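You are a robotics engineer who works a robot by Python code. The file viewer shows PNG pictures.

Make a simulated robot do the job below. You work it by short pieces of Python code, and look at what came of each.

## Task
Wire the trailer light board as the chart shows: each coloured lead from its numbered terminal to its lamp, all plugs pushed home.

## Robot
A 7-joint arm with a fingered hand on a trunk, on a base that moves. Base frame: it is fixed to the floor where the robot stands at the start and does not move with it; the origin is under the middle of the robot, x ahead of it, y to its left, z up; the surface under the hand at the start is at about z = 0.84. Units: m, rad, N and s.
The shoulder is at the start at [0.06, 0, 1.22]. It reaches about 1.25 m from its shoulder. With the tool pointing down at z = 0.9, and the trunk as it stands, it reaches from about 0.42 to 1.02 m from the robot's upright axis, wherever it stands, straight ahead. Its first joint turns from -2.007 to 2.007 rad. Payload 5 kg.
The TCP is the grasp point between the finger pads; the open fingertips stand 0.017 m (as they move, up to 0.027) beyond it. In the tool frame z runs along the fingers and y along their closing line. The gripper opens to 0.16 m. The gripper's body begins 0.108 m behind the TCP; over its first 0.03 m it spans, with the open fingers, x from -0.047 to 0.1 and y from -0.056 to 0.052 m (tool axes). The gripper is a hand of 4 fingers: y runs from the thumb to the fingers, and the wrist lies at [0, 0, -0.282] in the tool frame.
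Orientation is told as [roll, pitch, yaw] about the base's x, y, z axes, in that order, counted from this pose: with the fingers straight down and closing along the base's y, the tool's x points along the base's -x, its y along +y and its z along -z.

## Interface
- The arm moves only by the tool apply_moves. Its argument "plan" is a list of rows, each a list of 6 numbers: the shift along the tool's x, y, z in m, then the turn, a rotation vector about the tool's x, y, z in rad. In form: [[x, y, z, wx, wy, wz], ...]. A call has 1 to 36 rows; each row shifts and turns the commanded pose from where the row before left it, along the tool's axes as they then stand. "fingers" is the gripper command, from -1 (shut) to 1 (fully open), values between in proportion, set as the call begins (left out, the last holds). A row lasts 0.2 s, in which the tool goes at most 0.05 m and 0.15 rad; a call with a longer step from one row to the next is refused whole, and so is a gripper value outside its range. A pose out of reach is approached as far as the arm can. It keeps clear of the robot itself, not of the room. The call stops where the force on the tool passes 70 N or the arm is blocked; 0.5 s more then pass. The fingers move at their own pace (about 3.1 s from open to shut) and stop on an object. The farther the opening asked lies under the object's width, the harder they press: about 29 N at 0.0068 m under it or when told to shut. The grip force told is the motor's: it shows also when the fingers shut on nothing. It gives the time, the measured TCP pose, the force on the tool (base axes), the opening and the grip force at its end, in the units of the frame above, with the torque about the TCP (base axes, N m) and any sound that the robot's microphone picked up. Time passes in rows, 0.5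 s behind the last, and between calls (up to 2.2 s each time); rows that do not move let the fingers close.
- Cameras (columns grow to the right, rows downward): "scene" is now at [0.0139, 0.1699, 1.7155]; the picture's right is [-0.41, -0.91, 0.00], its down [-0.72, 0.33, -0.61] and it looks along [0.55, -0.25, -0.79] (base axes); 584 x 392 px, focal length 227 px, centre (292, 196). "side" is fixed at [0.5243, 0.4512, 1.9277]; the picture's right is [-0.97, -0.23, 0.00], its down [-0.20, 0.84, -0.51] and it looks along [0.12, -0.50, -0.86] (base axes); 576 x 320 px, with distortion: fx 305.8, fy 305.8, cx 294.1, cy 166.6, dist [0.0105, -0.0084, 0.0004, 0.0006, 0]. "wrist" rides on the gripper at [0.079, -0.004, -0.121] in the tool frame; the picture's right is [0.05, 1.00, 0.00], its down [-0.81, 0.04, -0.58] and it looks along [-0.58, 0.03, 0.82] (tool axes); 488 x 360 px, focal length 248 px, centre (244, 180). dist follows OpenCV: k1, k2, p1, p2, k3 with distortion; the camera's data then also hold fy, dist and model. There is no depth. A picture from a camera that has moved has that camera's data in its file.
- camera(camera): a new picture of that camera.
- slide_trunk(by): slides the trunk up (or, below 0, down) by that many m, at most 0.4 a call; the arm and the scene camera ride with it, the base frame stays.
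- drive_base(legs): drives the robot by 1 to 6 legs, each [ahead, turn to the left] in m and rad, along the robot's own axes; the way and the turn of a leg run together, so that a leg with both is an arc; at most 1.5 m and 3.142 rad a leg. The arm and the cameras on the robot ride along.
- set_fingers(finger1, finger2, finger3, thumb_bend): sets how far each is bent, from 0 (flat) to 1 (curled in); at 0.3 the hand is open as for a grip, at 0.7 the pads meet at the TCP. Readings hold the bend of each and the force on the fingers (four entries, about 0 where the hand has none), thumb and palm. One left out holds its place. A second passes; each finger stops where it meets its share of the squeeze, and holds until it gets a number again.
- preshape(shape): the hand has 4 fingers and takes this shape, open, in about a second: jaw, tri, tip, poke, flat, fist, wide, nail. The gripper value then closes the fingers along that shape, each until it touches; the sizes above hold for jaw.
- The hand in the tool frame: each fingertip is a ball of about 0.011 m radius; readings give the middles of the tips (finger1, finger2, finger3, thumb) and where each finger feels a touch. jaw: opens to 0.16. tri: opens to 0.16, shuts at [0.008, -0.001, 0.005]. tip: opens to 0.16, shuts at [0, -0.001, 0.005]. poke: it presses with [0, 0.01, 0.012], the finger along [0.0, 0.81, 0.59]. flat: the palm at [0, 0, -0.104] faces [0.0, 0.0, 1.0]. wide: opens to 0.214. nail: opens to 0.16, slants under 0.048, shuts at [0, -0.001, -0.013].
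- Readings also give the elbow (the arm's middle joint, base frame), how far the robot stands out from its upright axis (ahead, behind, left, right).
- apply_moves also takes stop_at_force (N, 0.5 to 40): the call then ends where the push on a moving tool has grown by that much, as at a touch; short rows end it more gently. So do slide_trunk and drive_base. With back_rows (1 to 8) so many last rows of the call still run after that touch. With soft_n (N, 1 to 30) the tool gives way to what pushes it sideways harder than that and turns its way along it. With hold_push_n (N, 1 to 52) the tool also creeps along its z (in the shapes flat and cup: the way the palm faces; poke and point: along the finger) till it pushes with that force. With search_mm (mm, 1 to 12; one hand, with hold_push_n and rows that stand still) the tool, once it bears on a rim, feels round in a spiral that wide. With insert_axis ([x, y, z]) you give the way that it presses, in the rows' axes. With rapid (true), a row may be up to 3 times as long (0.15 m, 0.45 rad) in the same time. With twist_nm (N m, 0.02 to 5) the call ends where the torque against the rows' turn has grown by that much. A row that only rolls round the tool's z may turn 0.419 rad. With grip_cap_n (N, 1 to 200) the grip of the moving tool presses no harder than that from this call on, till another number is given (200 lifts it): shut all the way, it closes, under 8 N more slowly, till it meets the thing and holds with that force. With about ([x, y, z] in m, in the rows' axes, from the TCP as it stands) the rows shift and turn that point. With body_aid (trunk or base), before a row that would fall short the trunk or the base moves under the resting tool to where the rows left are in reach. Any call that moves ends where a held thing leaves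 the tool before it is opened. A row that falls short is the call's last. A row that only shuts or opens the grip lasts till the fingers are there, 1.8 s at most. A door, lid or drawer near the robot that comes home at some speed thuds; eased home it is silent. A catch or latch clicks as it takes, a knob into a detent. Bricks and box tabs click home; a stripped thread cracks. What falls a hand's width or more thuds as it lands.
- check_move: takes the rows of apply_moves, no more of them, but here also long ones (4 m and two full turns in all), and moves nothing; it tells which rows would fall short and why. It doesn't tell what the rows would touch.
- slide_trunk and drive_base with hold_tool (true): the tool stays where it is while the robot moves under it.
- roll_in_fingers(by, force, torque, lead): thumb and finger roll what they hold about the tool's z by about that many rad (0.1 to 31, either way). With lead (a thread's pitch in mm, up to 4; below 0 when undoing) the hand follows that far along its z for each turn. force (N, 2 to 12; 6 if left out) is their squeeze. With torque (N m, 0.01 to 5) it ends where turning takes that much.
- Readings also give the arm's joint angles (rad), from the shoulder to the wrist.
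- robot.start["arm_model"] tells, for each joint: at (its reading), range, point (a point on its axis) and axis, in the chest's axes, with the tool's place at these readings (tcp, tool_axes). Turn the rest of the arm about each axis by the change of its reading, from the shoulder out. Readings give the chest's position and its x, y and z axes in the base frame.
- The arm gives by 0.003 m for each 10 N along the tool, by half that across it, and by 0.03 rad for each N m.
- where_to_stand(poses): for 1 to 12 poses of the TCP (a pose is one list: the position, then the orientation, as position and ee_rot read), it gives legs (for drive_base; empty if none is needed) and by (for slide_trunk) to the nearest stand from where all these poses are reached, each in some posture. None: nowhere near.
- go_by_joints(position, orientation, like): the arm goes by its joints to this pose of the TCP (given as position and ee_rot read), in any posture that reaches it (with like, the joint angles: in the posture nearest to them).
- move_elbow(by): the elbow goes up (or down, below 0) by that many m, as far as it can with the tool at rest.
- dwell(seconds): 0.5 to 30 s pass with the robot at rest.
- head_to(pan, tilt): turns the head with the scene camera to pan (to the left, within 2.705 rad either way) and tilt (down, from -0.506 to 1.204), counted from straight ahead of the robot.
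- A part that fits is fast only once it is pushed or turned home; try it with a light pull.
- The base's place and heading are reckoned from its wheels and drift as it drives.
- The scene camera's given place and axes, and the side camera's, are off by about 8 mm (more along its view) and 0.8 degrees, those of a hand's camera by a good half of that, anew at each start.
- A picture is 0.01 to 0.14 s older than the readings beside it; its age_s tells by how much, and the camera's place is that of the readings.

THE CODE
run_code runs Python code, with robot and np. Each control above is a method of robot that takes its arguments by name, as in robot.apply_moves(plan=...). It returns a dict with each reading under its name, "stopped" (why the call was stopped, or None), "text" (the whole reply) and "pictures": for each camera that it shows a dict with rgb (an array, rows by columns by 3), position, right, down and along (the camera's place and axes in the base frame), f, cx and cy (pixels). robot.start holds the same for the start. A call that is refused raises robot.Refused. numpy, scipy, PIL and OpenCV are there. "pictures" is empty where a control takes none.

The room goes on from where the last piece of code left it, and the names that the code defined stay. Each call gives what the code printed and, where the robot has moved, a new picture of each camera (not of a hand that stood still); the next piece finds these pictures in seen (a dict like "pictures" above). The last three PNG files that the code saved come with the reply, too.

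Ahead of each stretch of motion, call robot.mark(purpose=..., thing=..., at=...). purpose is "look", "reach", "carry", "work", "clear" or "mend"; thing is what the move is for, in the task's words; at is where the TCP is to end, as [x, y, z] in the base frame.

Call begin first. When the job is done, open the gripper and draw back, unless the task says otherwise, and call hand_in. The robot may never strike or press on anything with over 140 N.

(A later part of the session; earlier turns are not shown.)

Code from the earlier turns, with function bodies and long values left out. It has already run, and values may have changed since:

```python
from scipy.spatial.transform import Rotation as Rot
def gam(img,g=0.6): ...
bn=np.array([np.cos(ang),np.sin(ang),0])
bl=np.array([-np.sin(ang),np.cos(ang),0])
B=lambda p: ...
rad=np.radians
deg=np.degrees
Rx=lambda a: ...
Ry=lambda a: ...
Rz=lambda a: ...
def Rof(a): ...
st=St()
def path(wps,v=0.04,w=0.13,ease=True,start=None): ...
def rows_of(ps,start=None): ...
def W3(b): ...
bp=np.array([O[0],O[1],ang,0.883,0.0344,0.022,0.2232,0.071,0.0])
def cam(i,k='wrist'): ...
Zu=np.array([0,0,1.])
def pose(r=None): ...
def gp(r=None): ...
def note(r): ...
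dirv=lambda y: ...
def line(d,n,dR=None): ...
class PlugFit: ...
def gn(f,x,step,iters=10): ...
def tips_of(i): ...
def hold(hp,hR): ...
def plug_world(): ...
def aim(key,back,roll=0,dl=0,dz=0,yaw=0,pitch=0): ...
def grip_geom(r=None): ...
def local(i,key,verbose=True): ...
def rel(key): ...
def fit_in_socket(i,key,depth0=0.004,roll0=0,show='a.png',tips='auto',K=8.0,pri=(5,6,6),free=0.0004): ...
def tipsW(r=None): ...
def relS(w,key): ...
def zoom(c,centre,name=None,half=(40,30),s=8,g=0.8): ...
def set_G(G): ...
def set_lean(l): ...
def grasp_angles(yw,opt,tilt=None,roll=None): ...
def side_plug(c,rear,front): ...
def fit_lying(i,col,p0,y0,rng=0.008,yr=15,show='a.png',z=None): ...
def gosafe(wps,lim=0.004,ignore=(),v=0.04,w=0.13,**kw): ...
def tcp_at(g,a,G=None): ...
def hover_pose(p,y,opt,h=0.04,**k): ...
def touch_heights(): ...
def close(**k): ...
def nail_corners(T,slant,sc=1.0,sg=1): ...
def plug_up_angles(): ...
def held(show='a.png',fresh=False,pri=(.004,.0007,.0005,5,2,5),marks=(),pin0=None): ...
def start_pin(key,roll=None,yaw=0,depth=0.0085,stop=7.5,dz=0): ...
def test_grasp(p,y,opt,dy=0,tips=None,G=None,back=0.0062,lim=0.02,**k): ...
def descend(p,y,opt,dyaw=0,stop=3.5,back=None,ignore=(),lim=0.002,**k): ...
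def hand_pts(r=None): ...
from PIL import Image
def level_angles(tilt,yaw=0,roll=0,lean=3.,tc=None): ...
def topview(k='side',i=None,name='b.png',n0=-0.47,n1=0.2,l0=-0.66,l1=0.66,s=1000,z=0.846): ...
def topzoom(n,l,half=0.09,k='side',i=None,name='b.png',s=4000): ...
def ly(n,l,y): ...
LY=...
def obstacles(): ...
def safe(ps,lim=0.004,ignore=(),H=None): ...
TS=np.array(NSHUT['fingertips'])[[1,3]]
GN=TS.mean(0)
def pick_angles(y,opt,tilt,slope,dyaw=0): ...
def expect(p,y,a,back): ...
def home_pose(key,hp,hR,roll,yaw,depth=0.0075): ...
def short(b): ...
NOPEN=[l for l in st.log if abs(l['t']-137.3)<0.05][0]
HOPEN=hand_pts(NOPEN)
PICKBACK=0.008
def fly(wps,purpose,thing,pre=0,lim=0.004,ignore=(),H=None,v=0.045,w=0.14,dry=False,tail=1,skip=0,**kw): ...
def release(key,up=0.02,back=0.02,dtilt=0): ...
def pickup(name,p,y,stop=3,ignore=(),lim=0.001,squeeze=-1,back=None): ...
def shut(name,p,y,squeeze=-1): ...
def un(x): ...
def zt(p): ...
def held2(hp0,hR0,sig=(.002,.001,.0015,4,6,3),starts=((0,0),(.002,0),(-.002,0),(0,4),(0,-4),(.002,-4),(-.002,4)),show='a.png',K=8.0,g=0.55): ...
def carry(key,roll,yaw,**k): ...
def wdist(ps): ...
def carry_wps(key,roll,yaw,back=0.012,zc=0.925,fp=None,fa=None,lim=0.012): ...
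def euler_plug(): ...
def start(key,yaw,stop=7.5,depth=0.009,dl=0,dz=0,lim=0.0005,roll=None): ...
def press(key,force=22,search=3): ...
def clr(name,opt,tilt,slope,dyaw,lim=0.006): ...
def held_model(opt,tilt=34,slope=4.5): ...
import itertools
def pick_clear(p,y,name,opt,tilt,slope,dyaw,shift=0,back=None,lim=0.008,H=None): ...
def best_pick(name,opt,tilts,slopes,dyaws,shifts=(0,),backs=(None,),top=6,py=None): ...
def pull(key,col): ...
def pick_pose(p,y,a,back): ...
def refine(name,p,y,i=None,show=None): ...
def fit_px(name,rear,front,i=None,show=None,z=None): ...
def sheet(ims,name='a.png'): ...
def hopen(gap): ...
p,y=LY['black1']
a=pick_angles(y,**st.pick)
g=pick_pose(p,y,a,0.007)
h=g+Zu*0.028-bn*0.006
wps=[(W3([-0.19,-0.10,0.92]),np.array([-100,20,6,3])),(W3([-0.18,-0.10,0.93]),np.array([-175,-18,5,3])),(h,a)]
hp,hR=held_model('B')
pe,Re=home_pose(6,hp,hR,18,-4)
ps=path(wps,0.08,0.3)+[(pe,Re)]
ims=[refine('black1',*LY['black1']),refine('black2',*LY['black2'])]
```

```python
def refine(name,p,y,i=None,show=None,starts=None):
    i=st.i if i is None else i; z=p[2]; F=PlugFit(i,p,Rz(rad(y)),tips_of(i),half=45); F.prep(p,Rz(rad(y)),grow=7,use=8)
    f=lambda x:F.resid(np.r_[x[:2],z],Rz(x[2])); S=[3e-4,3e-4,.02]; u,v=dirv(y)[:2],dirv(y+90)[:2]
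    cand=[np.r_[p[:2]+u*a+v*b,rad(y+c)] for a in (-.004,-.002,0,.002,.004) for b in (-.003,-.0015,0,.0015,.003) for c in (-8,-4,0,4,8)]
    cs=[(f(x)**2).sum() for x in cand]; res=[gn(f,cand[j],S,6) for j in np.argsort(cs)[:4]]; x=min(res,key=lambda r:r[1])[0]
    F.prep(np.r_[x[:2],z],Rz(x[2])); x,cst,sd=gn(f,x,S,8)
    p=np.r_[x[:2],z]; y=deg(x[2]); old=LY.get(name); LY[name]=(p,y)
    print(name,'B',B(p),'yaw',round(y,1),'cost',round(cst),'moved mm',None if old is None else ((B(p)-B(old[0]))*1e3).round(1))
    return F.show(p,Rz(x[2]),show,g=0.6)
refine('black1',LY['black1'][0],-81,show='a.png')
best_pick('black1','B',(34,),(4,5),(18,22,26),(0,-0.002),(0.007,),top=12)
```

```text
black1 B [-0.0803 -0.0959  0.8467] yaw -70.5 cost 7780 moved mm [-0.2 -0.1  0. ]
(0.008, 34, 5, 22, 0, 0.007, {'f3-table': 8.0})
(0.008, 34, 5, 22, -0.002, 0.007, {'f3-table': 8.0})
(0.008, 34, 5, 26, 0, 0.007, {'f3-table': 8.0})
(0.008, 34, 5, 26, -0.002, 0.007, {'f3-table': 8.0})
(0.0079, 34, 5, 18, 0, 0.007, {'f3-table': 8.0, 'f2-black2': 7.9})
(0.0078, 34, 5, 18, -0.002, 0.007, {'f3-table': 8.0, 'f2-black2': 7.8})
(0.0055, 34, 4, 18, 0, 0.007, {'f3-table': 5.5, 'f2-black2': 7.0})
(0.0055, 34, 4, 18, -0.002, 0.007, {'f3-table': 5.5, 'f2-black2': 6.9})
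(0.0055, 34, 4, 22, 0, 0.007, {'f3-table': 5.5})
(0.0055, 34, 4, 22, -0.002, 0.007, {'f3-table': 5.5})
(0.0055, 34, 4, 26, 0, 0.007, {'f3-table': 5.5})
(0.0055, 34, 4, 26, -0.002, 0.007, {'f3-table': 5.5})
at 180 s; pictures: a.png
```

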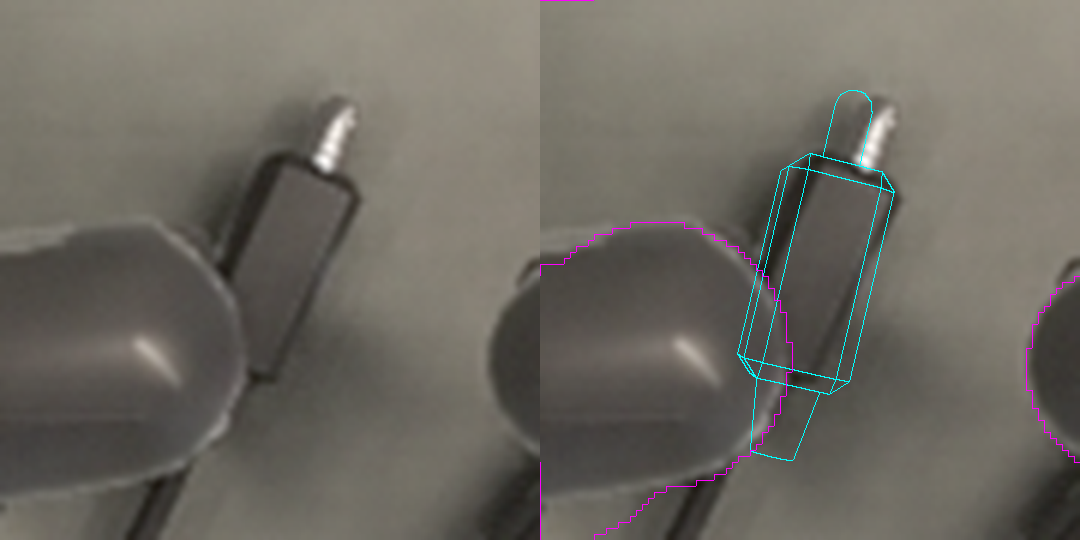

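```python
def pickup(name,stop=3,ignore=(),lim=0.001,squeeze=-1,back=None,shift=0):
    p,y=LY[name]; set_G(GN); a=pick_angles(y,**st.pick); g=pick_pose(p,y,a,back or PICKBACK)+shift*dirv(y+st.pick['dyaw']+90)
    wps=[(g+Zu*0.018,a)] if gp()[2]>g[2]+0.022 else []
    ps=path(wps+[(g+Zu*0.004,a)],0.012,0.06,ease=False); n=len(ps)
    ps+=[(ps[-1][0]-[0,0,0.0013*j],ps[-1][1]) for j in range(1,11)]
    bad=safe(ps[:n+3],lim,(name,'th-table','f2-table','th2-table')+tuple(ignore),HOPEN)
    if bad: print('NOT MOVED',bad); raise SystemExit
    robot.mark(purpose='reach',thing=st.thing,at=[float(x) for x in g-Rof(a)@GN])
    r=robot.apply_moves(plan=rows_of(ps),stop_at_force=stop); st.a=np.array(a); note(r)
    th=(tipsW()[:,2]-zt(p)); d=gp()-g
    print('   tip heights mm',(th*1e3).round(1),'touch z',touch_heights(),'zt',round(zt(p),4),'off along,across mm',round(d@dirv(y)*1e3,1),round(d@dirv(y+90)*1e3,1))
    if not r['stopped'] or th[3]>0.0175: print('NOT CLOSED'); raise SystemExit
    shut(name,squeeze)
def shut(name,squeeze=-1):
    p,y=LY[name]; robot.apply_moves(plan=[[0.]*6]*2,fingers=squeeze); r=robot.set_fingers(finger1=0,finger3=0); note(r)
    pt,Rt=pose(); t=np.array(r['fingertips']); mid=pt+Rt@((t[1]+t[3])/2); yy=y+st.pick['dyaw']*0.9
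    al=(p-mid)@dirv(y); p2=mid+dirv(yy)*al; p2[2]=mid[2]-0.0103
    print('   tips',r['fingertips'][1],r['fingertips'][3],'behind centre mm',round(al*1e3,1))
    LY.pop(name,None); held2(Rt.T@(p2-pt),Rt.T@Rz(rad(yy))@Rx(rad(2 if st.pick['opt']=='A' else -2)),sig=(.004,.0015,.0007,4,3,6))
    e=Rot.from_matrix(plug_world()[1]).as_euler('xyz',degrees=True); print('   plug roll,pitch,yaw',e.round(1),'pinch square to',y+st.pick['dyaw'])
LY['black1']=ly(-0.0793,-0.0963,-82); LY['black1'][0][2]=0.8467
st.pick=dict(opt='B',tilt=34,slope=4.5,dyaw=25)
print(short(pick_clear(*LY['black1'],'black1',shift=-0.001,back=0.006,**st.pick)))
pickup('black1',back=0.006,shift=-0.001)
```

```text
{'f3-table': 6.7, 'th2-jbox': 6.2, 'f2-black2': 6.9}
[85] t 183.0 stop stopped in row 9: the force on the tool changed by as much as was asked; the commanded pose now lies on the row's line, as far along as the tool got | G [ 0.6612 -0.2734  0.8557] B [-0.081  -0.092   0.8557] angerr [0.29 0.22 0.09] read-cam [-0.8 -0.  -0.2] F [0.7, -0.2, 1.3] M [0.04, 0.0, 0.0] gap 0.0244 gf 0.0 ff [0.1, 0.1, 0.1, 0.1, 0.8, 0.0]
    q [-0.333, 1.028, -0.686, 2.026, -0.367, -0.016, 2.929] elb [0.4899, 0.1193, 1.4508]
    ['touch: [-, -, -, [-0.0076, -0.0262, -0.0022]]', "stopped in row 9: the force on the tool changed by as much as was asked; the commanded pose now lies on the row's line, as far along as the tool got"]
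   tip heights mm [50.8 18.6 18.  13.4] touch z [None, None, None, 0.8393] zt 0.8402 off along,across mm 0.9 0.6
[86] t 185.3 stop None | G [ 0.6603 -0.2718  0.8581] B [-0.0821 -0.0906  0.8581] angerr [0.25 0.18 0.03] read-cam [ 0.1  1.  -0.4] F [0.5, 0.3, 1.8] M [-0.01, 0.0, -0.02] gap 0.1303 gf 23.4 ff [0.0, 23.6, 0.0, 0.0, 22.5, 0.0]
    q [-0.335, 1.026, -0.686, 2.03, -0.365, -0.017, 2.929] elb [0.487, 0.1179, 1.4468]
    ['mean force: [-0.04, 0.48, 2.19]', 'touch: [-, [0.0011, 0.0045, -0.0063], -, [-0.0028, -0.0085, -0.0044]]']
   tips [-0.0001, 0.0111, -0.0116] [-0.0009, -0.0171, -0.0132] behind centre mm 6.9
held: shift mm [-1.3 -0.8 -0.1] rot [ 1.1  2.  -3.6] cost 7732 [9290, 9298, 8827, 9301, 9289, 9307, 11453] tips mid in plug mm [-5.8  0.4 10.3]
   plug roll,pitch,yaw [ -0.9   2.  -63.2] pinch square to -57
at 185 s; pictures: scene, wrist, side, a.png
```

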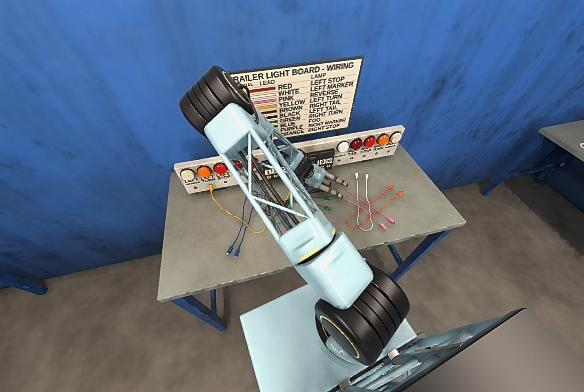

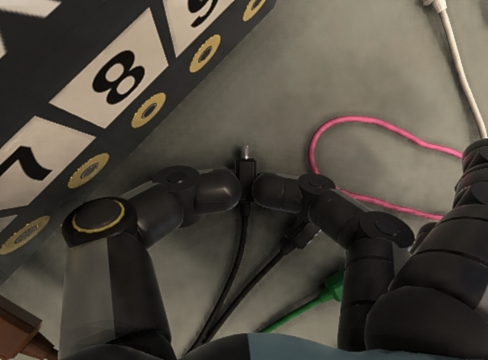

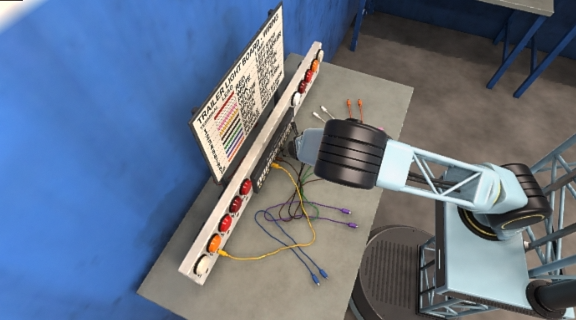

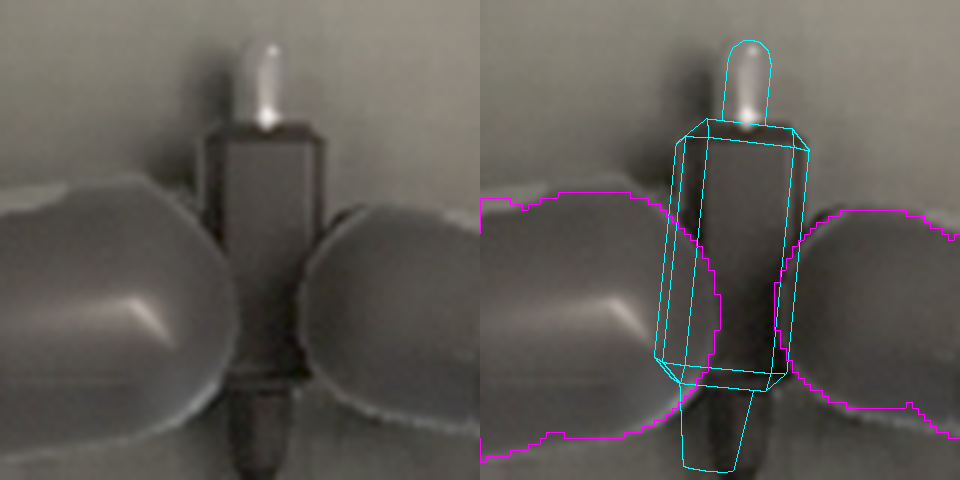

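```python
def pinch_prior(al,dz=0.0105,pitchR=None):
    """plug pose in the tool frame, square to the pinch; al = tips behind the plug's centre"""
    t=np.array(st.r['fingertips']); ey=TS[0]-TS[1]; ey=ey/np.linalg.norm(ey); ex=pitchR[:,0]-ey*(ey@pitchR[:,0]); ex/=np.linalg.norm(ex)
    s=np.sign(ey@pitchR[:,1]); R=np.c_[ex,s*ey,np.cross(ex,s*ey)]; mid=(t[1]+t[3])/2+ey*0.0012; mid[0]=0
    return mid+ex*al-R[:,2]*dz,R
pt,Rt=pose(); hp,hR=pinch_prior(0.0058,0.0103,Rt.T@Rz(rad(-57)))
held2(hp,hR,sig=(.003,.0003,.0005,2,2,0.8),K=14)
print(Rot.from_matrix(plug_world()[1]).as_euler('xyz',degrees=True).round(1))
for roll in (12,15,18):
    print(roll,[short(safe([home_pose(6,st.hp,st.hR,roll,yaw)],0.009)) for yaw in (-4,-5.5)])
```

```text
held: shift mm [-0.9 -0.1  0. ] rot [-0.2  0.4 -0.6] cost 7796 [8350, 9474, 8357, 8345, 8344, 9527, 8342] tips mid in plug mm [-5.3  1.2 10. ]
[ -4.7   0.3 -57.5]
12 [{'f1-jbox': -0.5, 'th-jbox': 8.5, 'th2-jbox': 7.9, 'th-plug5': -1.2, 'th2-plug5': 0.6}, {'f1-jbox': 2.9, 'th-jbox': 8.1, 'th2-jbox': 6.9, 'th-plug5': -1.3, 'th2-plug5': 0.8}]
15 [{'f1-jbox': -0.5, 'th-jbox': 8.6, 'th2-jbox': 8.0, 'th-plug5': 0.5, 'th2-plug5': 2.2}, {'f1-jbox': 2.9, 'th-jbox': 8.2, 'th2-jbox': 7.0, 'th-plug5': 0.1, 'th2-plug5': 2.4}]
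18 [{'f1-jbox': -0.5, 'f3-table': 8.2, 'th-jbox': 8.6, 'th2-jbox': 8.1, 'th-plug5': 1.9, 'th2-plug5': 3.9}, {'f1-jbox': 2.9, 'f3-table': 8.2, 'th-jbox': 8.3, 'th2-jbox': 7.1, 'th-plug5': 1.5, 'th2-plug5': 4.0}]
at 185 s; pictures: a.png
```

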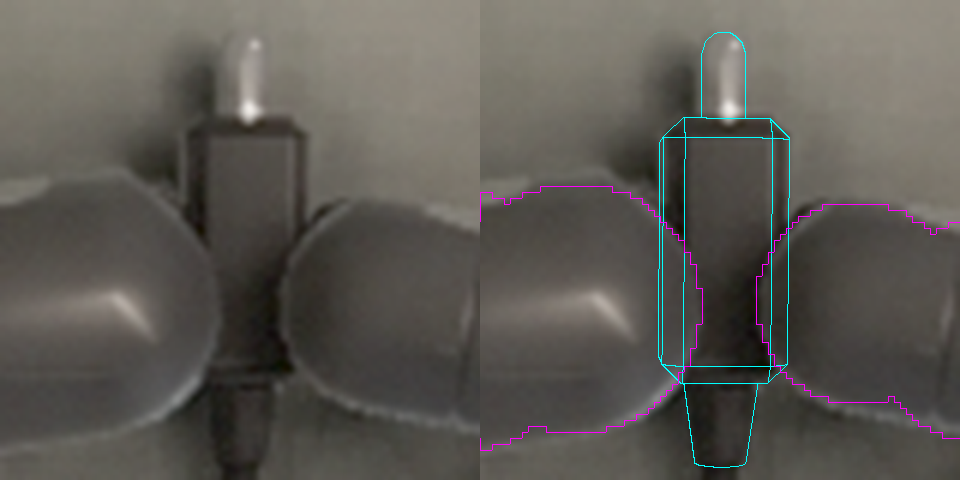

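```python
g,a=aim(6,0.010,roll=18,yaw=-5); cur=gp()
w=[(cur+Zu*0.025-bn*0.003,st.a.copy()),(g-bn*0.02-bl*0.025+Zu*0.018,st.a*0.35+a*0.65),(g-bn*0.008+Zu*0.007,a),(g,a)]
ps=path(w,0.03,0.12); print(len(ps),safe(ps[1:],0.007))
def carry_to(key,w,lim=0.002,v=0.03,wv=0.12,**k):
    fly(w,'carry',st.thing,skip=2,v=v,w=wv,tail=2,lim=lim,**k)
    local(st.i,key); held2(st.hp,st.hR,sig=(.0015,.0005,.001,3,4,1.2),K=12); rel(key)
carry_to(6,w)
```

```text
11 {'th-plug5': (0.0016, 9), 'th2-plug5': (0.004, 9)}
rows 11 NOT MOVED {'th-plug5': (0.0016, 8)} every row is in reach
fingertips at the last pose, as now bent (base frame): [[0.68, -0.332, 0.89], [0.691, -0.216, 0.899], [0.633, -0.312, 0.858], [0.698, -0.19, 0.908]]
Traceback (most recent call last):
  File "code122", line 7, in <module>
    carry_to(6,w)
    ~~~~~~~~^^^^^
  File "code122", line 5, in carry_to
    fly(w,'carry',st.thing,skip=2,v=v,w=wv,tail=2,lim=lim,**k)
    ~~~^^^^^^^^^^^^^^^^^^^^^^^^^^^^^^^^^^^^^^^^^^^^^^^^^^^^^^^
  File "code97", line 9, in fly
    raise SystemExit
SystemExit
at 185 s; pictures: scene, wrist, side
```

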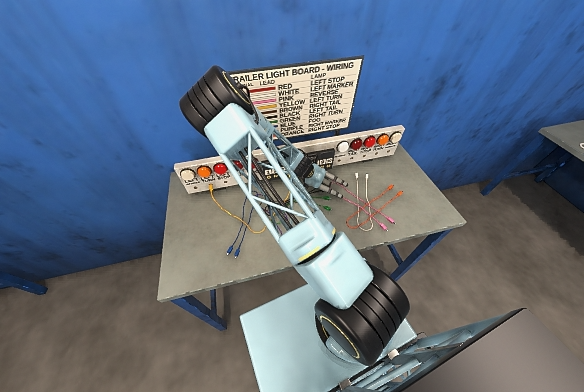

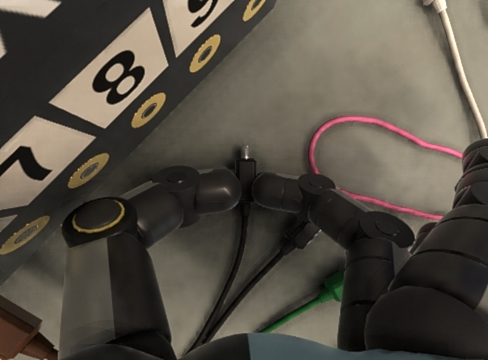

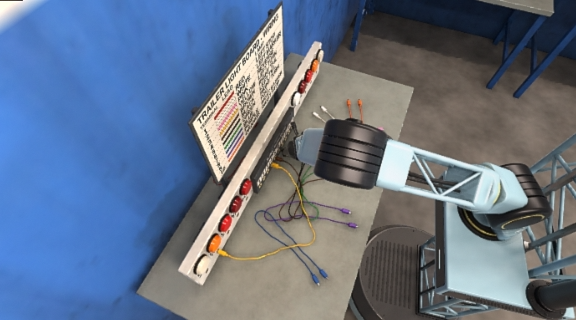

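```python
g,a=aim(6,0.012,roll=19,yaw=-5,dl=-0.003,dz=0.004); cur=gp()
w=[(cur+Zu*0.025-bn*0.003,st.a.copy()),(g-bn*0.016-bl*0.025+Zu*0.012,st.a*0.35+a*0.65),(g,a)]
carry_to(6,w,lim=0.004)
```

```text
[87] t 187.9 stop None | G [ 0.7215 -0.21    0.8955] B [-0.0323 -0.0192  0.8955] angerr [-0.17 -0.09 -0.  ] read-cam [-0.6  1.  -1.2] F [-0.1, -0.2, -0.4] M [0.01, 0.01, -0.02] gap 0.1302 gf 21.5 ff [0.1, 22.9, 0.0, 0.0, 21.1, 0.0]
    q [0.22, 0.766, -0.255, 2.155, -0.902, -0.567, 2.548] elb [0.4246, -0.0927, 1.5525]
    ['mean force: [0.24, -0.21, -0.41]', 'touch: [-, [-0.0003, 0.0047, -0.0057], -, [-0.0025, -0.0081, -0.0047]]']
rings [6, 7, 8, 9] socket offset n,l,z mm [-0.1  1.4  0.6]
held: shift mm [ 0.4  0.  -1. ] rot [-0.1  2.6  0.3] cost 7111 [10163, 10379, 10287, 10251, 10296, 10255, 10336] tips mid in plug mm [-5.9  1.2 10.8]
pin tip from 6: n -10.1 l -2.8 z -1.7 mm; roll,pitch,yaw [18.7  2.3 -3.9]
at 188 s; pictures: scene, wrist, side, a.png
```

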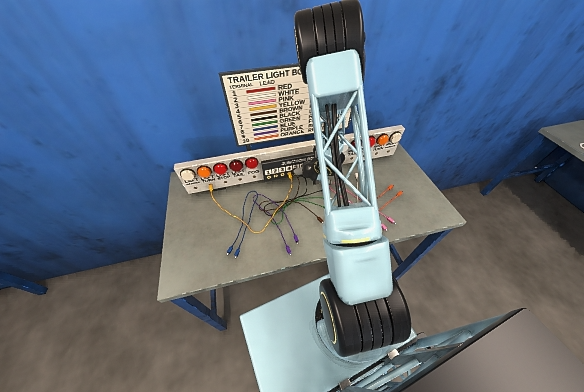

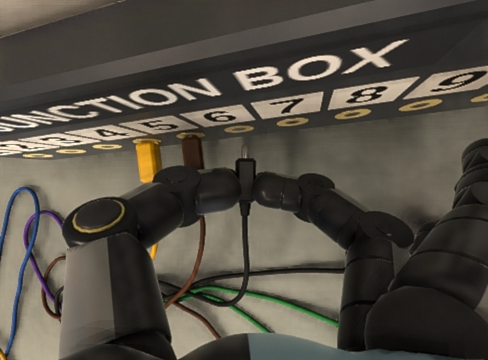

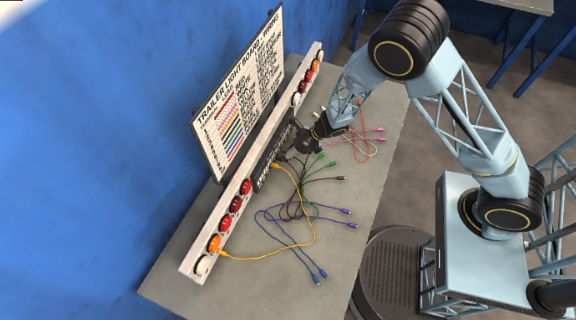

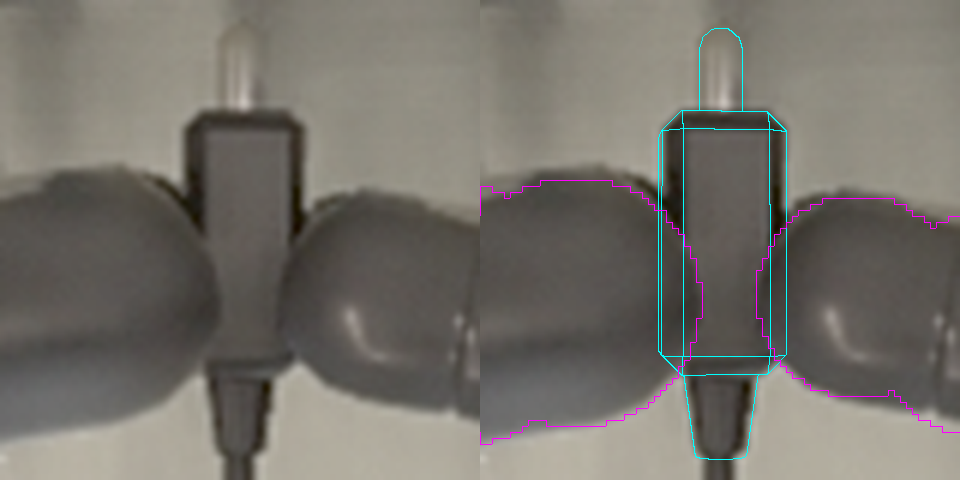

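```python
def nudge_held(pitch=0,dz=0,dx=0):
    t=np.array(st.r['fingertips']); piv=(t[1]+t[3])/2+[0,0,0.004]; R=st.hR@Ry(rad(pitch))
    hold(piv+R@st.hR.T@(st.hp-piv)+R[:,2]*dz+R[:,0]*dx,R)
nudge_held(-1.5,0.0003); rel(6)
def start(key,yaw,stop=7.5,depth=0.009,dl=0,dz=0,lim=0.0005,roll=None,look=True):
    e=euler_plug(); g,a=aim(key,0.005,roll=e[0] if roll is None else roll,yaw=yaw,dz=dz,dl=dl); g=g+st.soff
    ps=path([(g,a)],0.005,0.05,ease=False); n=int(round((0.005+depth)/0.002))
    p1,R1=ps[-1]; ps+=[(p1+bn*(0.005+depth)*j/n,R1) for j in range(1,n+1)]
    bad=safe(ps[:-2],lim)
    if bad: print('NOT MOVED',bad); raise SystemExit
    robot.mark(purpose="work",thing=st.thing+' into its socket',at=[float(x) for x in p1+bn*0.012])
    r=robot.apply_moves(plan=rows_of(ps)+[[0.]*6],stop_at_force=stop); st.a=np.array(a); note(r)
    local(st.i,key); d=rel(key); crop(); return d
def crop(name='a.png',g=0.6,half=50,ctr=(247,178)):
    c=cam(st.i); Image.fromarray(gam(c['rgb'],g)).crop((ctr[0]-half,ctr[1]-half,ctr[0]+half,ctr[1]+half)).resize((600,600),Image.BICUBIC).save(name)
start(6,-5)
```

```text
pin tip from 6: n -9.9 l -3.1 z -0.7 mm; roll,pitch,yaw [18.7  0.9 -4.4]
[88] t 190.3 stop stopped in row 10: the force on the tool changed by as much as was asked; the commanded pose now lies on the row's line, as far along as the tool got | G [ 0.7362 -0.2105  0.8964] B [-0.0178 -0.0172  0.8964] angerr [-0.03  0.12  0.11] read-cam [-1.3  1.7 -1.1] F [-1.4, 0.8, 0.5] M [0.0, 0.0, 0.04] gap 0.13 gf 22.7 ff [0.1, 22.9, 0.0, 0.1, 22.2, 0.0]
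    q [0.215, 0.773, -0.248, 2.133, -0.878, -0.557, 2.545] elb [0.4277, -0.0912, 1.5484]
    ['touch: [-, [-0.0019, 0.0053, -0.0044], -, [-0.0009, -0.0069, -0.0032]]', "stopped in row 10: the force on the tool changed by as much as was asked; the commanded pose now lies on the row's line, as far along as the tool got"]
rings [] socket offset n,l,z mm [ 0. -0. -0.]
pin tip from 6: n 4.3 l -0.2 z 1.8 mm; roll,pitch,yaw [18.7  0.1 -4.9]
at 190 s; pictures: scene, wrist, side, a.png
```

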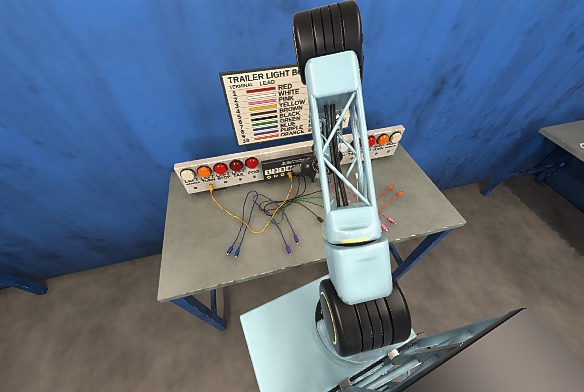

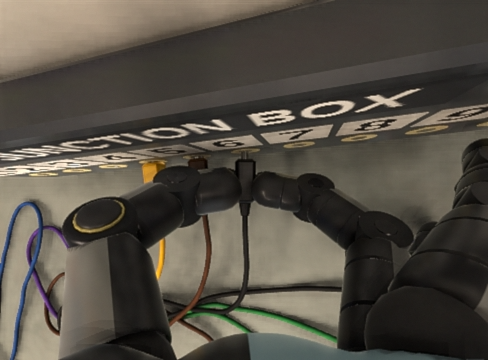

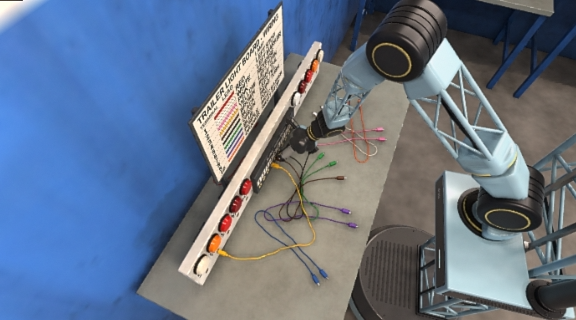

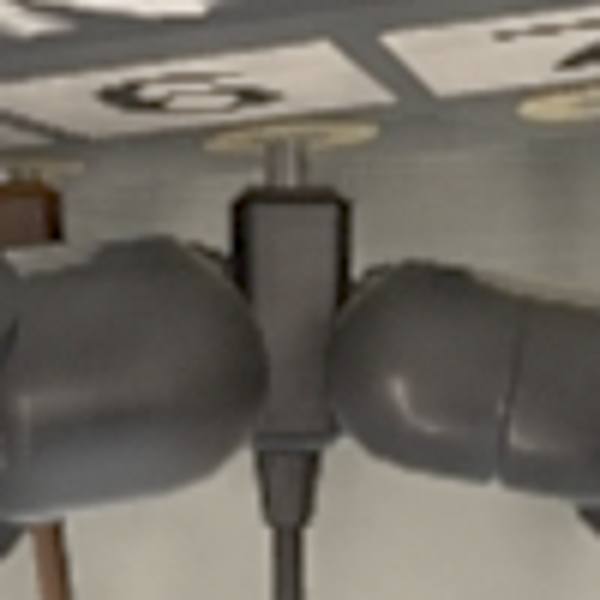

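```python
def push(key,stop=21,d=0.018):
    g0=gp(); r=robot.apply_moves(plan=line(bn*d,8)+[[0.]*6],stop_at_force=stop); note(r)
    dd=gp()-g0; print('   moved n,l,z mm',(np.array([dd@bn,dd@bl,dd[2]])*1e3).round(1),'SNAP' if 'snap' in r['text'] else 'NO SNAP'); crop(); return 'snap' in r['text']
push(6,22)
```

```text
[89] t 192.7 stop stopped in row 9: the force on the tool changed by as much as was asked; the commanded pose now lies on the row's line, as far along as the tool got | G [ 0.7445 -0.2128  0.8979] B [-0.0092 -0.018   0.8979] angerr [-0.26  0.3  -0.36] read-cam [ 0.5  1.  -1.1] F [-3.8, 1.2, 3.1] M [-0.16, 0.01, -0.27] gap 0.1291 gf 25.1 ff [2.8, 23.1, 0.1, 0.0, 23.5, 0.1]
    q [0.223, 0.773, -0.232, 2.112, -0.885, -0.531, 2.559] elb [0.4264, -0.0918, 1.5513]
    ['touch: [[0.0373, 0.1228, -0.0082], [-0.0031, 0.0052, -0.0029], -, [0.0003, -0.0083, -0.0029]]', 'heard: snap', "stopped in row 9: the force on the tool changed by as much as was asked; the commanded pose now lies on the row's line, as far along as the tool got"]
   moved n,l,z mm [ 8.5 -0.8  1.6] SNAP
at 193 s; pictures: scene, wrist, side, a.png
```

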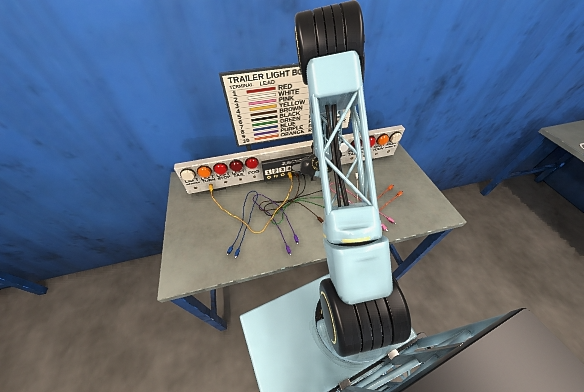

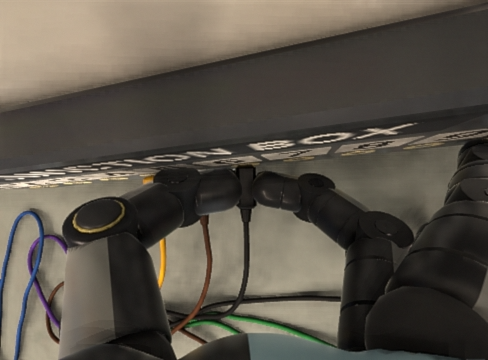

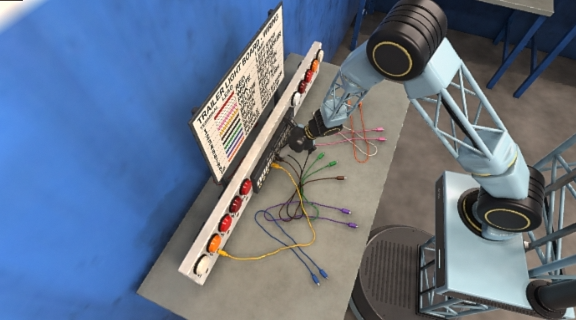

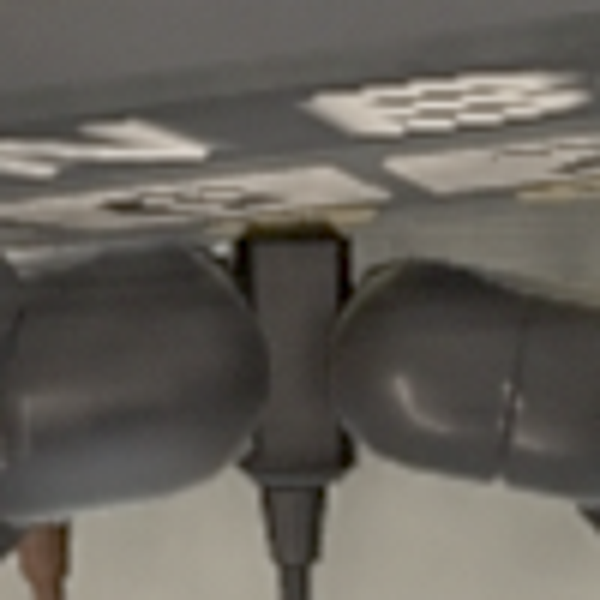

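```python
pull(6,'black'); topview()
```

```text
[90] t 193.6 stop None | G [ 0.7437 -0.2123  0.8964] B [-0.0101 -0.0177  0.8964] angerr [-0.22  0.23 -0.3 ] read-cam [-0.9  0.9 -0.6] F [2.7, -1.2, 4.1] M [-0.14, 0.0, -0.26] gap 0.128 gf 23.2 ff [2.4, 21.6, 0.0, 0.1, 22.4, 0.0]
    q [0.22, 0.773, -0.236, 2.115, -0.874, -0.534, 2.552] elb [0.428, -0.0934, 1.5506]
    ['mean force: [2.86, -1.42, 4.2]', 'touch: [[0.0375, 0.1234, -0.0078], [-0.0022, 0.0047, -0.0028], -, [0.0008, -0.0088, -0.0022]]']
   pull N 2.9 hand came back mm 0.9
at 194 s; pictures: scene, wrist, side, b.png
```

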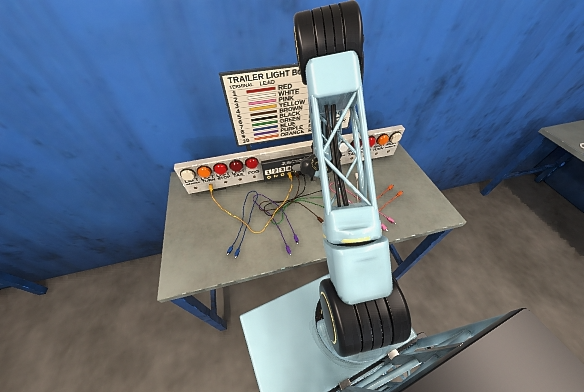

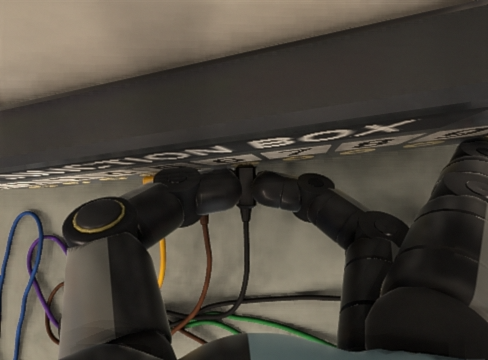

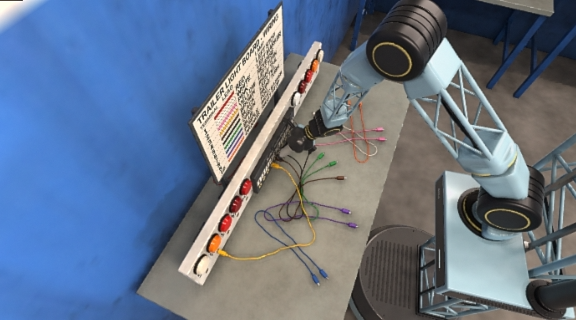

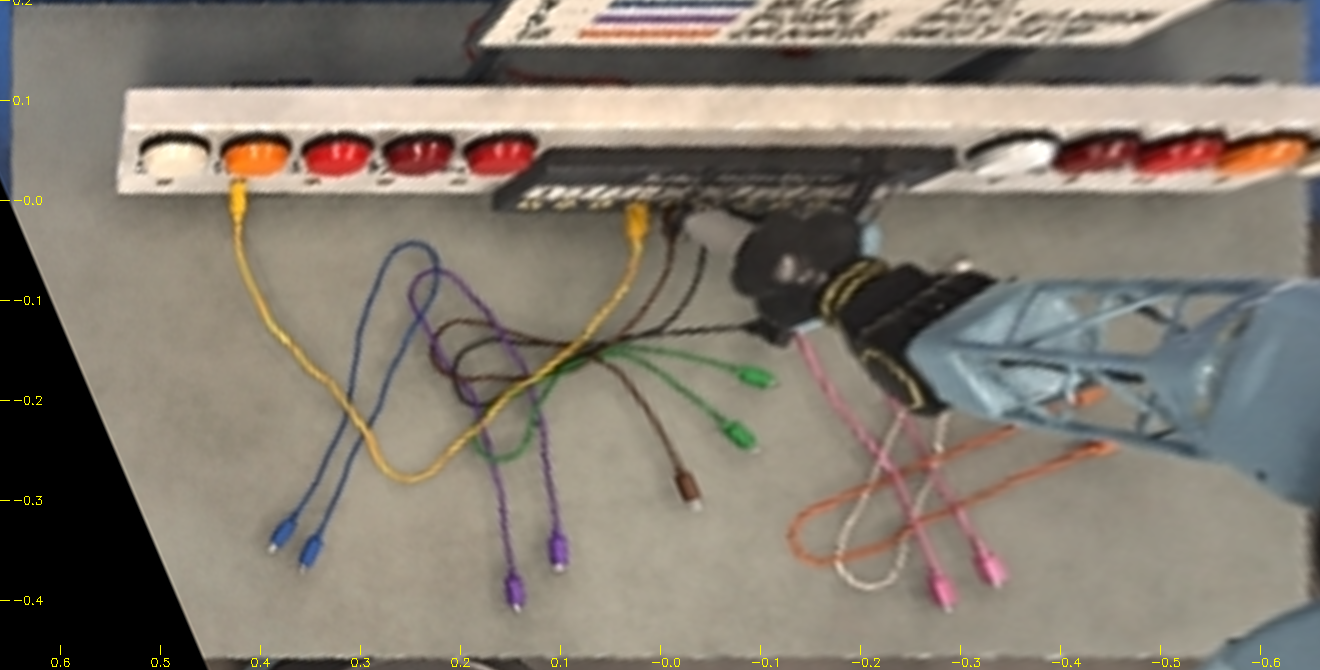

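```python
def side_fit(name,n,l,y):
    LY[name]=ly(n,l,y); LY[name][0][2]=zt(LY[name][0])+0.0065
side_fit('brown1',-0.289,-0.026,-163); side_fit('purple1',-0.352,0.100,-187); side_fit('purple2',-0.391,0.146,-180); side_fit('blue1',-0.353,0.350,143); side_fit('blue2',-0.332,0.377,135)
side_fit('green1',-0.178,-0.095,-121); side_fit('green2',-0.237,-0.079,-138)
topzoom(-0.27,0.1,half=0.2,s=2000)
best_pick('black2','B',(34,),(4.5,7),(0,10,20),(0,),(0.009,),top=6)
p,y=LY['black2']; set_G(GN)
for dy in (10,20):
    st.pick=dict(opt='B',tilt=34,slope=5,dyaw=dy); a=pick_angles(y,**st.pick); g=pick_pose(p,y,a,0.009); h=g+Zu*0.028
    wps=[(gp()-bn*0.025+Zu*0.025,st.a),(W3([-0.10,-0.07,0.925]),st.a*0.5+a*0.5),(h,a),(g,a)]
    fly(wps,'reach',st.thing,H=HOPEN,dry=True,skip=2,ignore=('black2','th-table','f2-table','th2-table'))
```

```text
(0.0043, 34, 7, 20, 0, 0.009, {'f2-green1': 4.3, 'f3-green2': 5.5, 'th2-plug6': 5.8})
(0.0033, 34, 7, 10, 0, 0.009, {'f2-green1': 3.3})
(0.0024, 34, 7, 0, 0, 0.009, {'f2-green1': 2.4, 'palm-plug6': 4.8})
(0.0015, 34, 4.5, 20, 0, 0.009, {'f3-table': 6.4, 'f2-green1': 2.0, 'f3-green2': 1.5, 'th2-plug6': 6.8})
(0.0009, 34, 4.5, 10, 0, 0.009, {'f3-table': 6.4, 'f2-green1': 0.9, 'f3-green2': 6.5})
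(0.0005, 34, 4.5, 0, 0, 0.009, {'f3-table': 6.4, 'f2-green1': 0.5, 'palm-plug6': 7.5})
rows 14 NOT MOVED {'f2-green1': (0.0014, 11)} every row is in reach
fingertips at the last pose, as now bent (base frame): [[0.487, -0.274, 0.891], [0.596, -0.261, 0.855], [0.484, -0.221, 0.861], [0.625, -0.263, 0.853]]
rows 13 NOT MOVED {'f2-green1': (0.0025, 10), 'f3-green2': (0.0023, 10)} every row is in reach
fingertips at the last pose, as now bent (base frame): [[0.491, -0.295, 0.89], [0.596, -0.264, 0.855], [0.479, -0.244, 0.861], [0.625, -0.26, 0.853]]
at 194 s; pictures: scene, wrist, side, b.png
```

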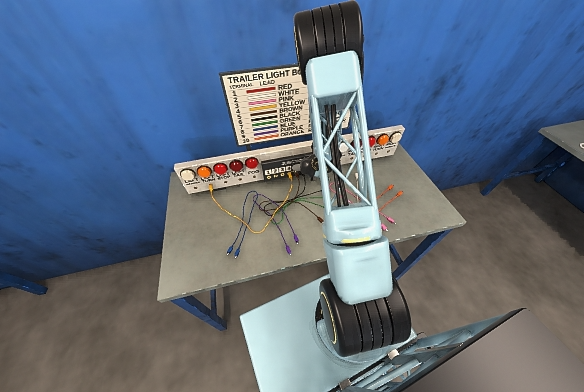

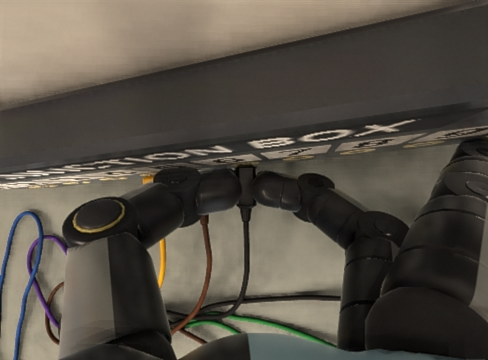

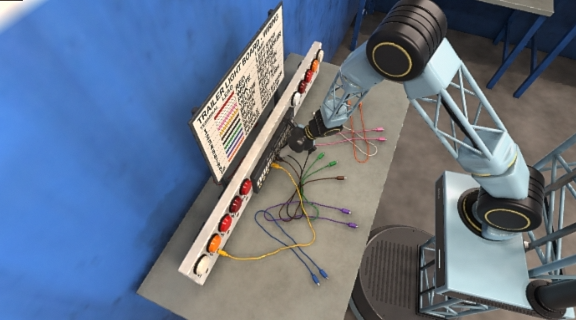

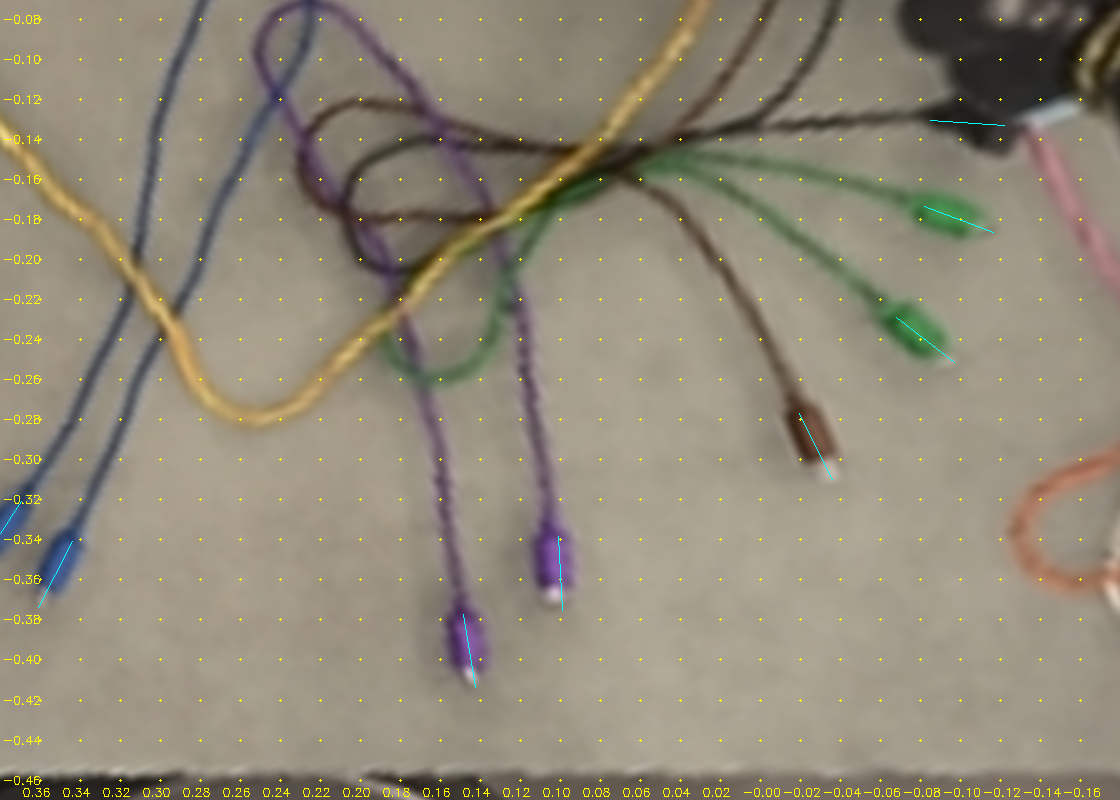

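```python
def hover(name,h=0.028,via=None,back=None,v=0.045,w=0.14,lim=0.004,off=0):
    p,y=LY[name]; set_G(GN); a=pick_angles(y,**st.pick); g=pick_pose(p,y,a,back or PICKBACK)+Zu*h+off
    wps=(via(gp(),g,a) if via else [])+[(g,a)]
    fly(wps,'reach',st.thing,H=HOPEN,tail=2,v=v,w=w,lim=lim)
    refine(name,*LY[name],show='a.png')
PICKBACK=0.009
release(6,up=0.022,back=0.022)
st.thing="black lead's second plug"; st.pick=dict(opt='B',tilt=34,slope=6,dyaw=10)
hover('black2',via=lambda c,g,a:[(W3([-0.105,-0.07,0.922]),st.a*0.5+a*0.5)],v=0.03)
```

```text
[91] t 196.5 stop None | G [ 0.6901 -0.2036  0.9287] B [-0.0645 -0.0183  0.9287] angerr [0.32 0.07 0.68] read-cam [-1.2  1.1  0.3] F [-0.5, -0.3, 0.8] M [0.0, 0.02, -0.01] gap 0.0242 gf 0.0 ff [0.0, 0.0, 0.0, 0.0, 0.0, 0.0]
    q [0.244, 0.712, -0.227, 2.18, -0.916, -0.545, 2.546] elb [0.4028, -0.0973, 1.5701]
[92] t 199.5 stop None | G [ 0.6112 -0.2639  0.883 ] B [-0.1318 -0.0912  0.883 ] angerr [-0.07  0.08 -0.07] read-cam [ 0.1  1.4 -0.9] F [0.2, 0.4, 0.1] M [0.03, 0.0, 0.01] gap 0.0243 gf 0.0 ff [0.1, 0.0, 0.1, 0.0, 0.0, 0.0]
    q [-0.511, 1.173, -0.939, 1.909, 0.485, 0.559, 2.688] elb [0.4835, 0.1997, 1.3894]
    ['mean force: [0.12, -0.09, -0.27]']
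black2 B [-0.1313 -0.1022  0.8463] yaw -100.9 cost 8938 moved mm [-0.1 -3.4  0. ]
at 200 s; pictures: scene, wrist, side, a.png
```

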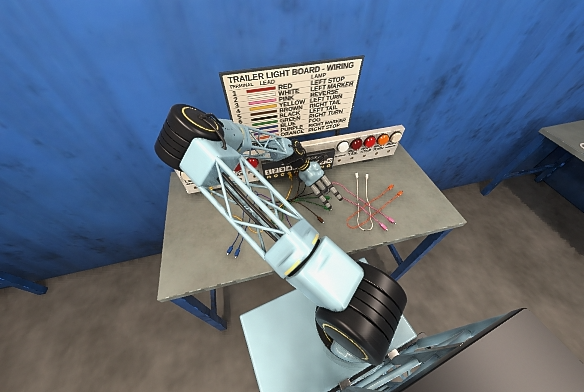

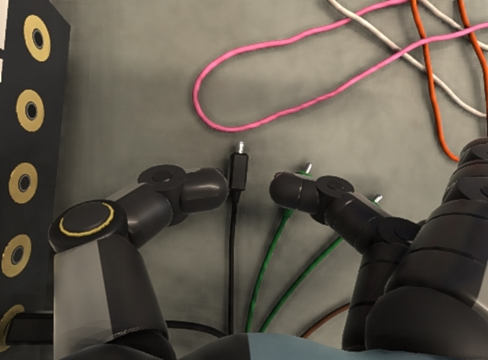

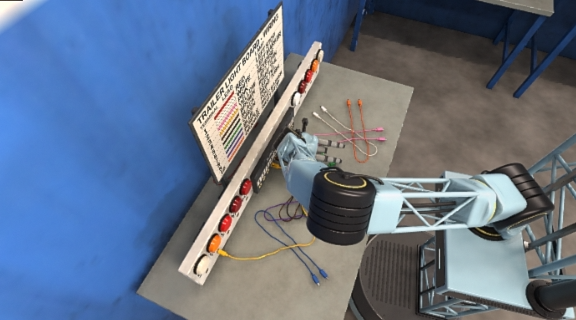

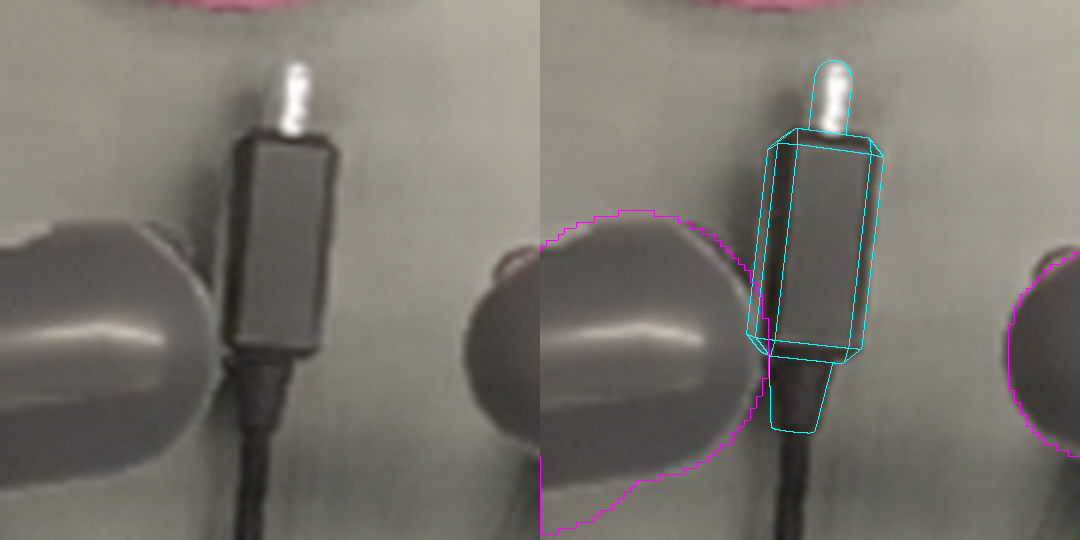

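```python
def shut(name,squeeze=-1):
    p,y=LY[name]; robot.apply_moves(plan=[[0.]*6]*2,fingers=squeeze); r=robot.set_fingers(finger1=0,finger3=0); note(r)
    pt,Rt=pose(); t=np.array(r['fingertips']); mid=pt+Rt@((t[1]+t[3])/2); yy=y+st.pick['dyaw']
    al=(p-mid)@dirv(y); print('   tips',r['fingertips'][1],r['fingertips'][3],'behind centre mm',round(al*1e3,1))
    if r['grasp_force']<10 or t[1][1]-t[3][1]<0.0255: print('NOT HOLDING'); crop(); raise SystemExit
    LY.pop(name,None); hp,hR=pinch_prior(al,0.0103,Rt.T@Rz(rad(yy)))
    held2(hp,hR,sig=(.004,.0004,.0006,2.5,2,1.2),K=12,starts=((0,0),(.002,0),(-.002,0),(.004,0),(-.004,0)))
    e=Rot.from_matrix(plug_world()[1]).as_euler('xyz',degrees=True); print('   plug roll,pitch,yaw',e.round(1),'pinch square to',round(yy,1))
st.pick['dyaw']=6; pickup('black2',back=0.007)
def route(goal,a1,zc=0.93,lim=0.012,cands=None,end=()):
    cur=gp(); best=None; d=goal-cur; nrm=np.cross(Zu,d); nrm[2]=0; nrm/=np.linalg.norm(nrm); nrm*=np.sign(nrm@bn)
    for fp,fa,bow in cands or [(fp,fa,bow) for bow in (0,0.04,-0.04,0.08) for fp,fa in ((.5,.5),(.5,.35),(.5,.65),(.65,.35),(.35,.65),(.7,.25))]:
        m=cur+d*fp+nrm*bow; m[2]=zc
        w=[(cur+Zu*0.025,st.a.copy()),(m,st.a*(1-fa)+a1*fa)]+list(end)+[(goal,a1)]
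        ps=path(w,0.045,0.14); bad=safe(ps[3:-2],lim); wd=wdist(ps)
        sc=min([v[0] for v in bad.values()]+[lim])/lim+min(0,wd-0.395)*40
        if best is None or sc>best[0]+1e-6: best=(sc,w,(fp,fa,bow),wd,bad)
        if sc>=1: break
    print('via',best[2],'wrist dist',round(best[3],3),short(best[4])); return best[1]
set_G(GN); ys=90+deg(bp[2]); a1=pick_angles(ys,'B',34,6); goal=W3([-0.25,0.44,0.855+0.012]); print(a1,st.a)
w=route(goal,a1,end=[(goal+Zu*0.025-bl*0.02,a1)])
```

```text
[93] t 201.8 stop stopped in row 7: the force on the tool changed by as much as was asked; the commanded pose now lies on the row's line, as far along as the tool got | G [ 0.611  -0.2682  0.857 ] B [-0.1313 -0.0955  0.857 ] angerr [-0.09  0.05  0.  ] read-cam [-0.3  1.9  0.4] F [-0.8, 0.5, 0.8] M [0.02, 0.0, -0.03] gap 0.0243 gf 0.1 ff [0.0, 0.0, 0.0, 0.1, 1.3, 0.1]
    q [-0.487, 1.213, -0.913, 1.887, 0.508, 0.543, 2.7] elb [0.4963, 0.1942, 1.3723]
    ['touch: [-, -, -, [-0.0086, -0.0254, -0.0031]]', "stopped in row 7: the force on the tool changed by as much as was asked; the commanded pose now lies on the row's line, as far along as the tool got"]
   tip heights mm [56.4 20.2 22.7 14.2] touch z [None, None, None, 0.8404] zt 0.8398 off along,across mm 0.3 -0.1
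[94] t 205.2 stop None | G [ 0.6111 -0.2683  0.857 ] B [-0.1312 -0.0955  0.857 ] angerr [-0.07  0.06 -0.  ] read-cam [-0.2  1.9  0.4] F [-1.4, -0.7, 2.7] M [0.03, -0.01, 0.02] gap 0.1314 gf 23.2 ff [0.0, 24.1, 0.0, 0.0, 22.6, 0.0]
    q [-0.487, 1.213, -0.913, 1.887, 0.508, 0.543, 2.7] elb [0.4976, 0.1922, 1.3676]
    ['mean force: [-0.35, 0.17, 1.5]', 'touch: [-, [0.0004, 0.0048, -0.0067], -, [-0.002, -0.0093, -0.0058]]']
   tips [0.0001, 0.0128, -0.012] [-0.0001, -0.0177, -0.0142] behind centre mm 6.9
held: shift mm [-0.7  0.3 -0.2] rot [-0.5  2.3 -1.1] cost 13618 [14013, 14035, 14063, 16264, 14025] tips mid in plug mm [-6.3  0.9 10.4]
   plug roll,pitch,yaw [ -6.5   2.2 -96.2] pinch square to -94.9
[-100.5181  -34.        7.0138    3.    ] [-275.5817  -34.        7.0138    3.    ]
via (0.65, 0.35, 0) wrist dist 0.406 {}
at 205 s; pictures: scene, wrist, side, a.png
```

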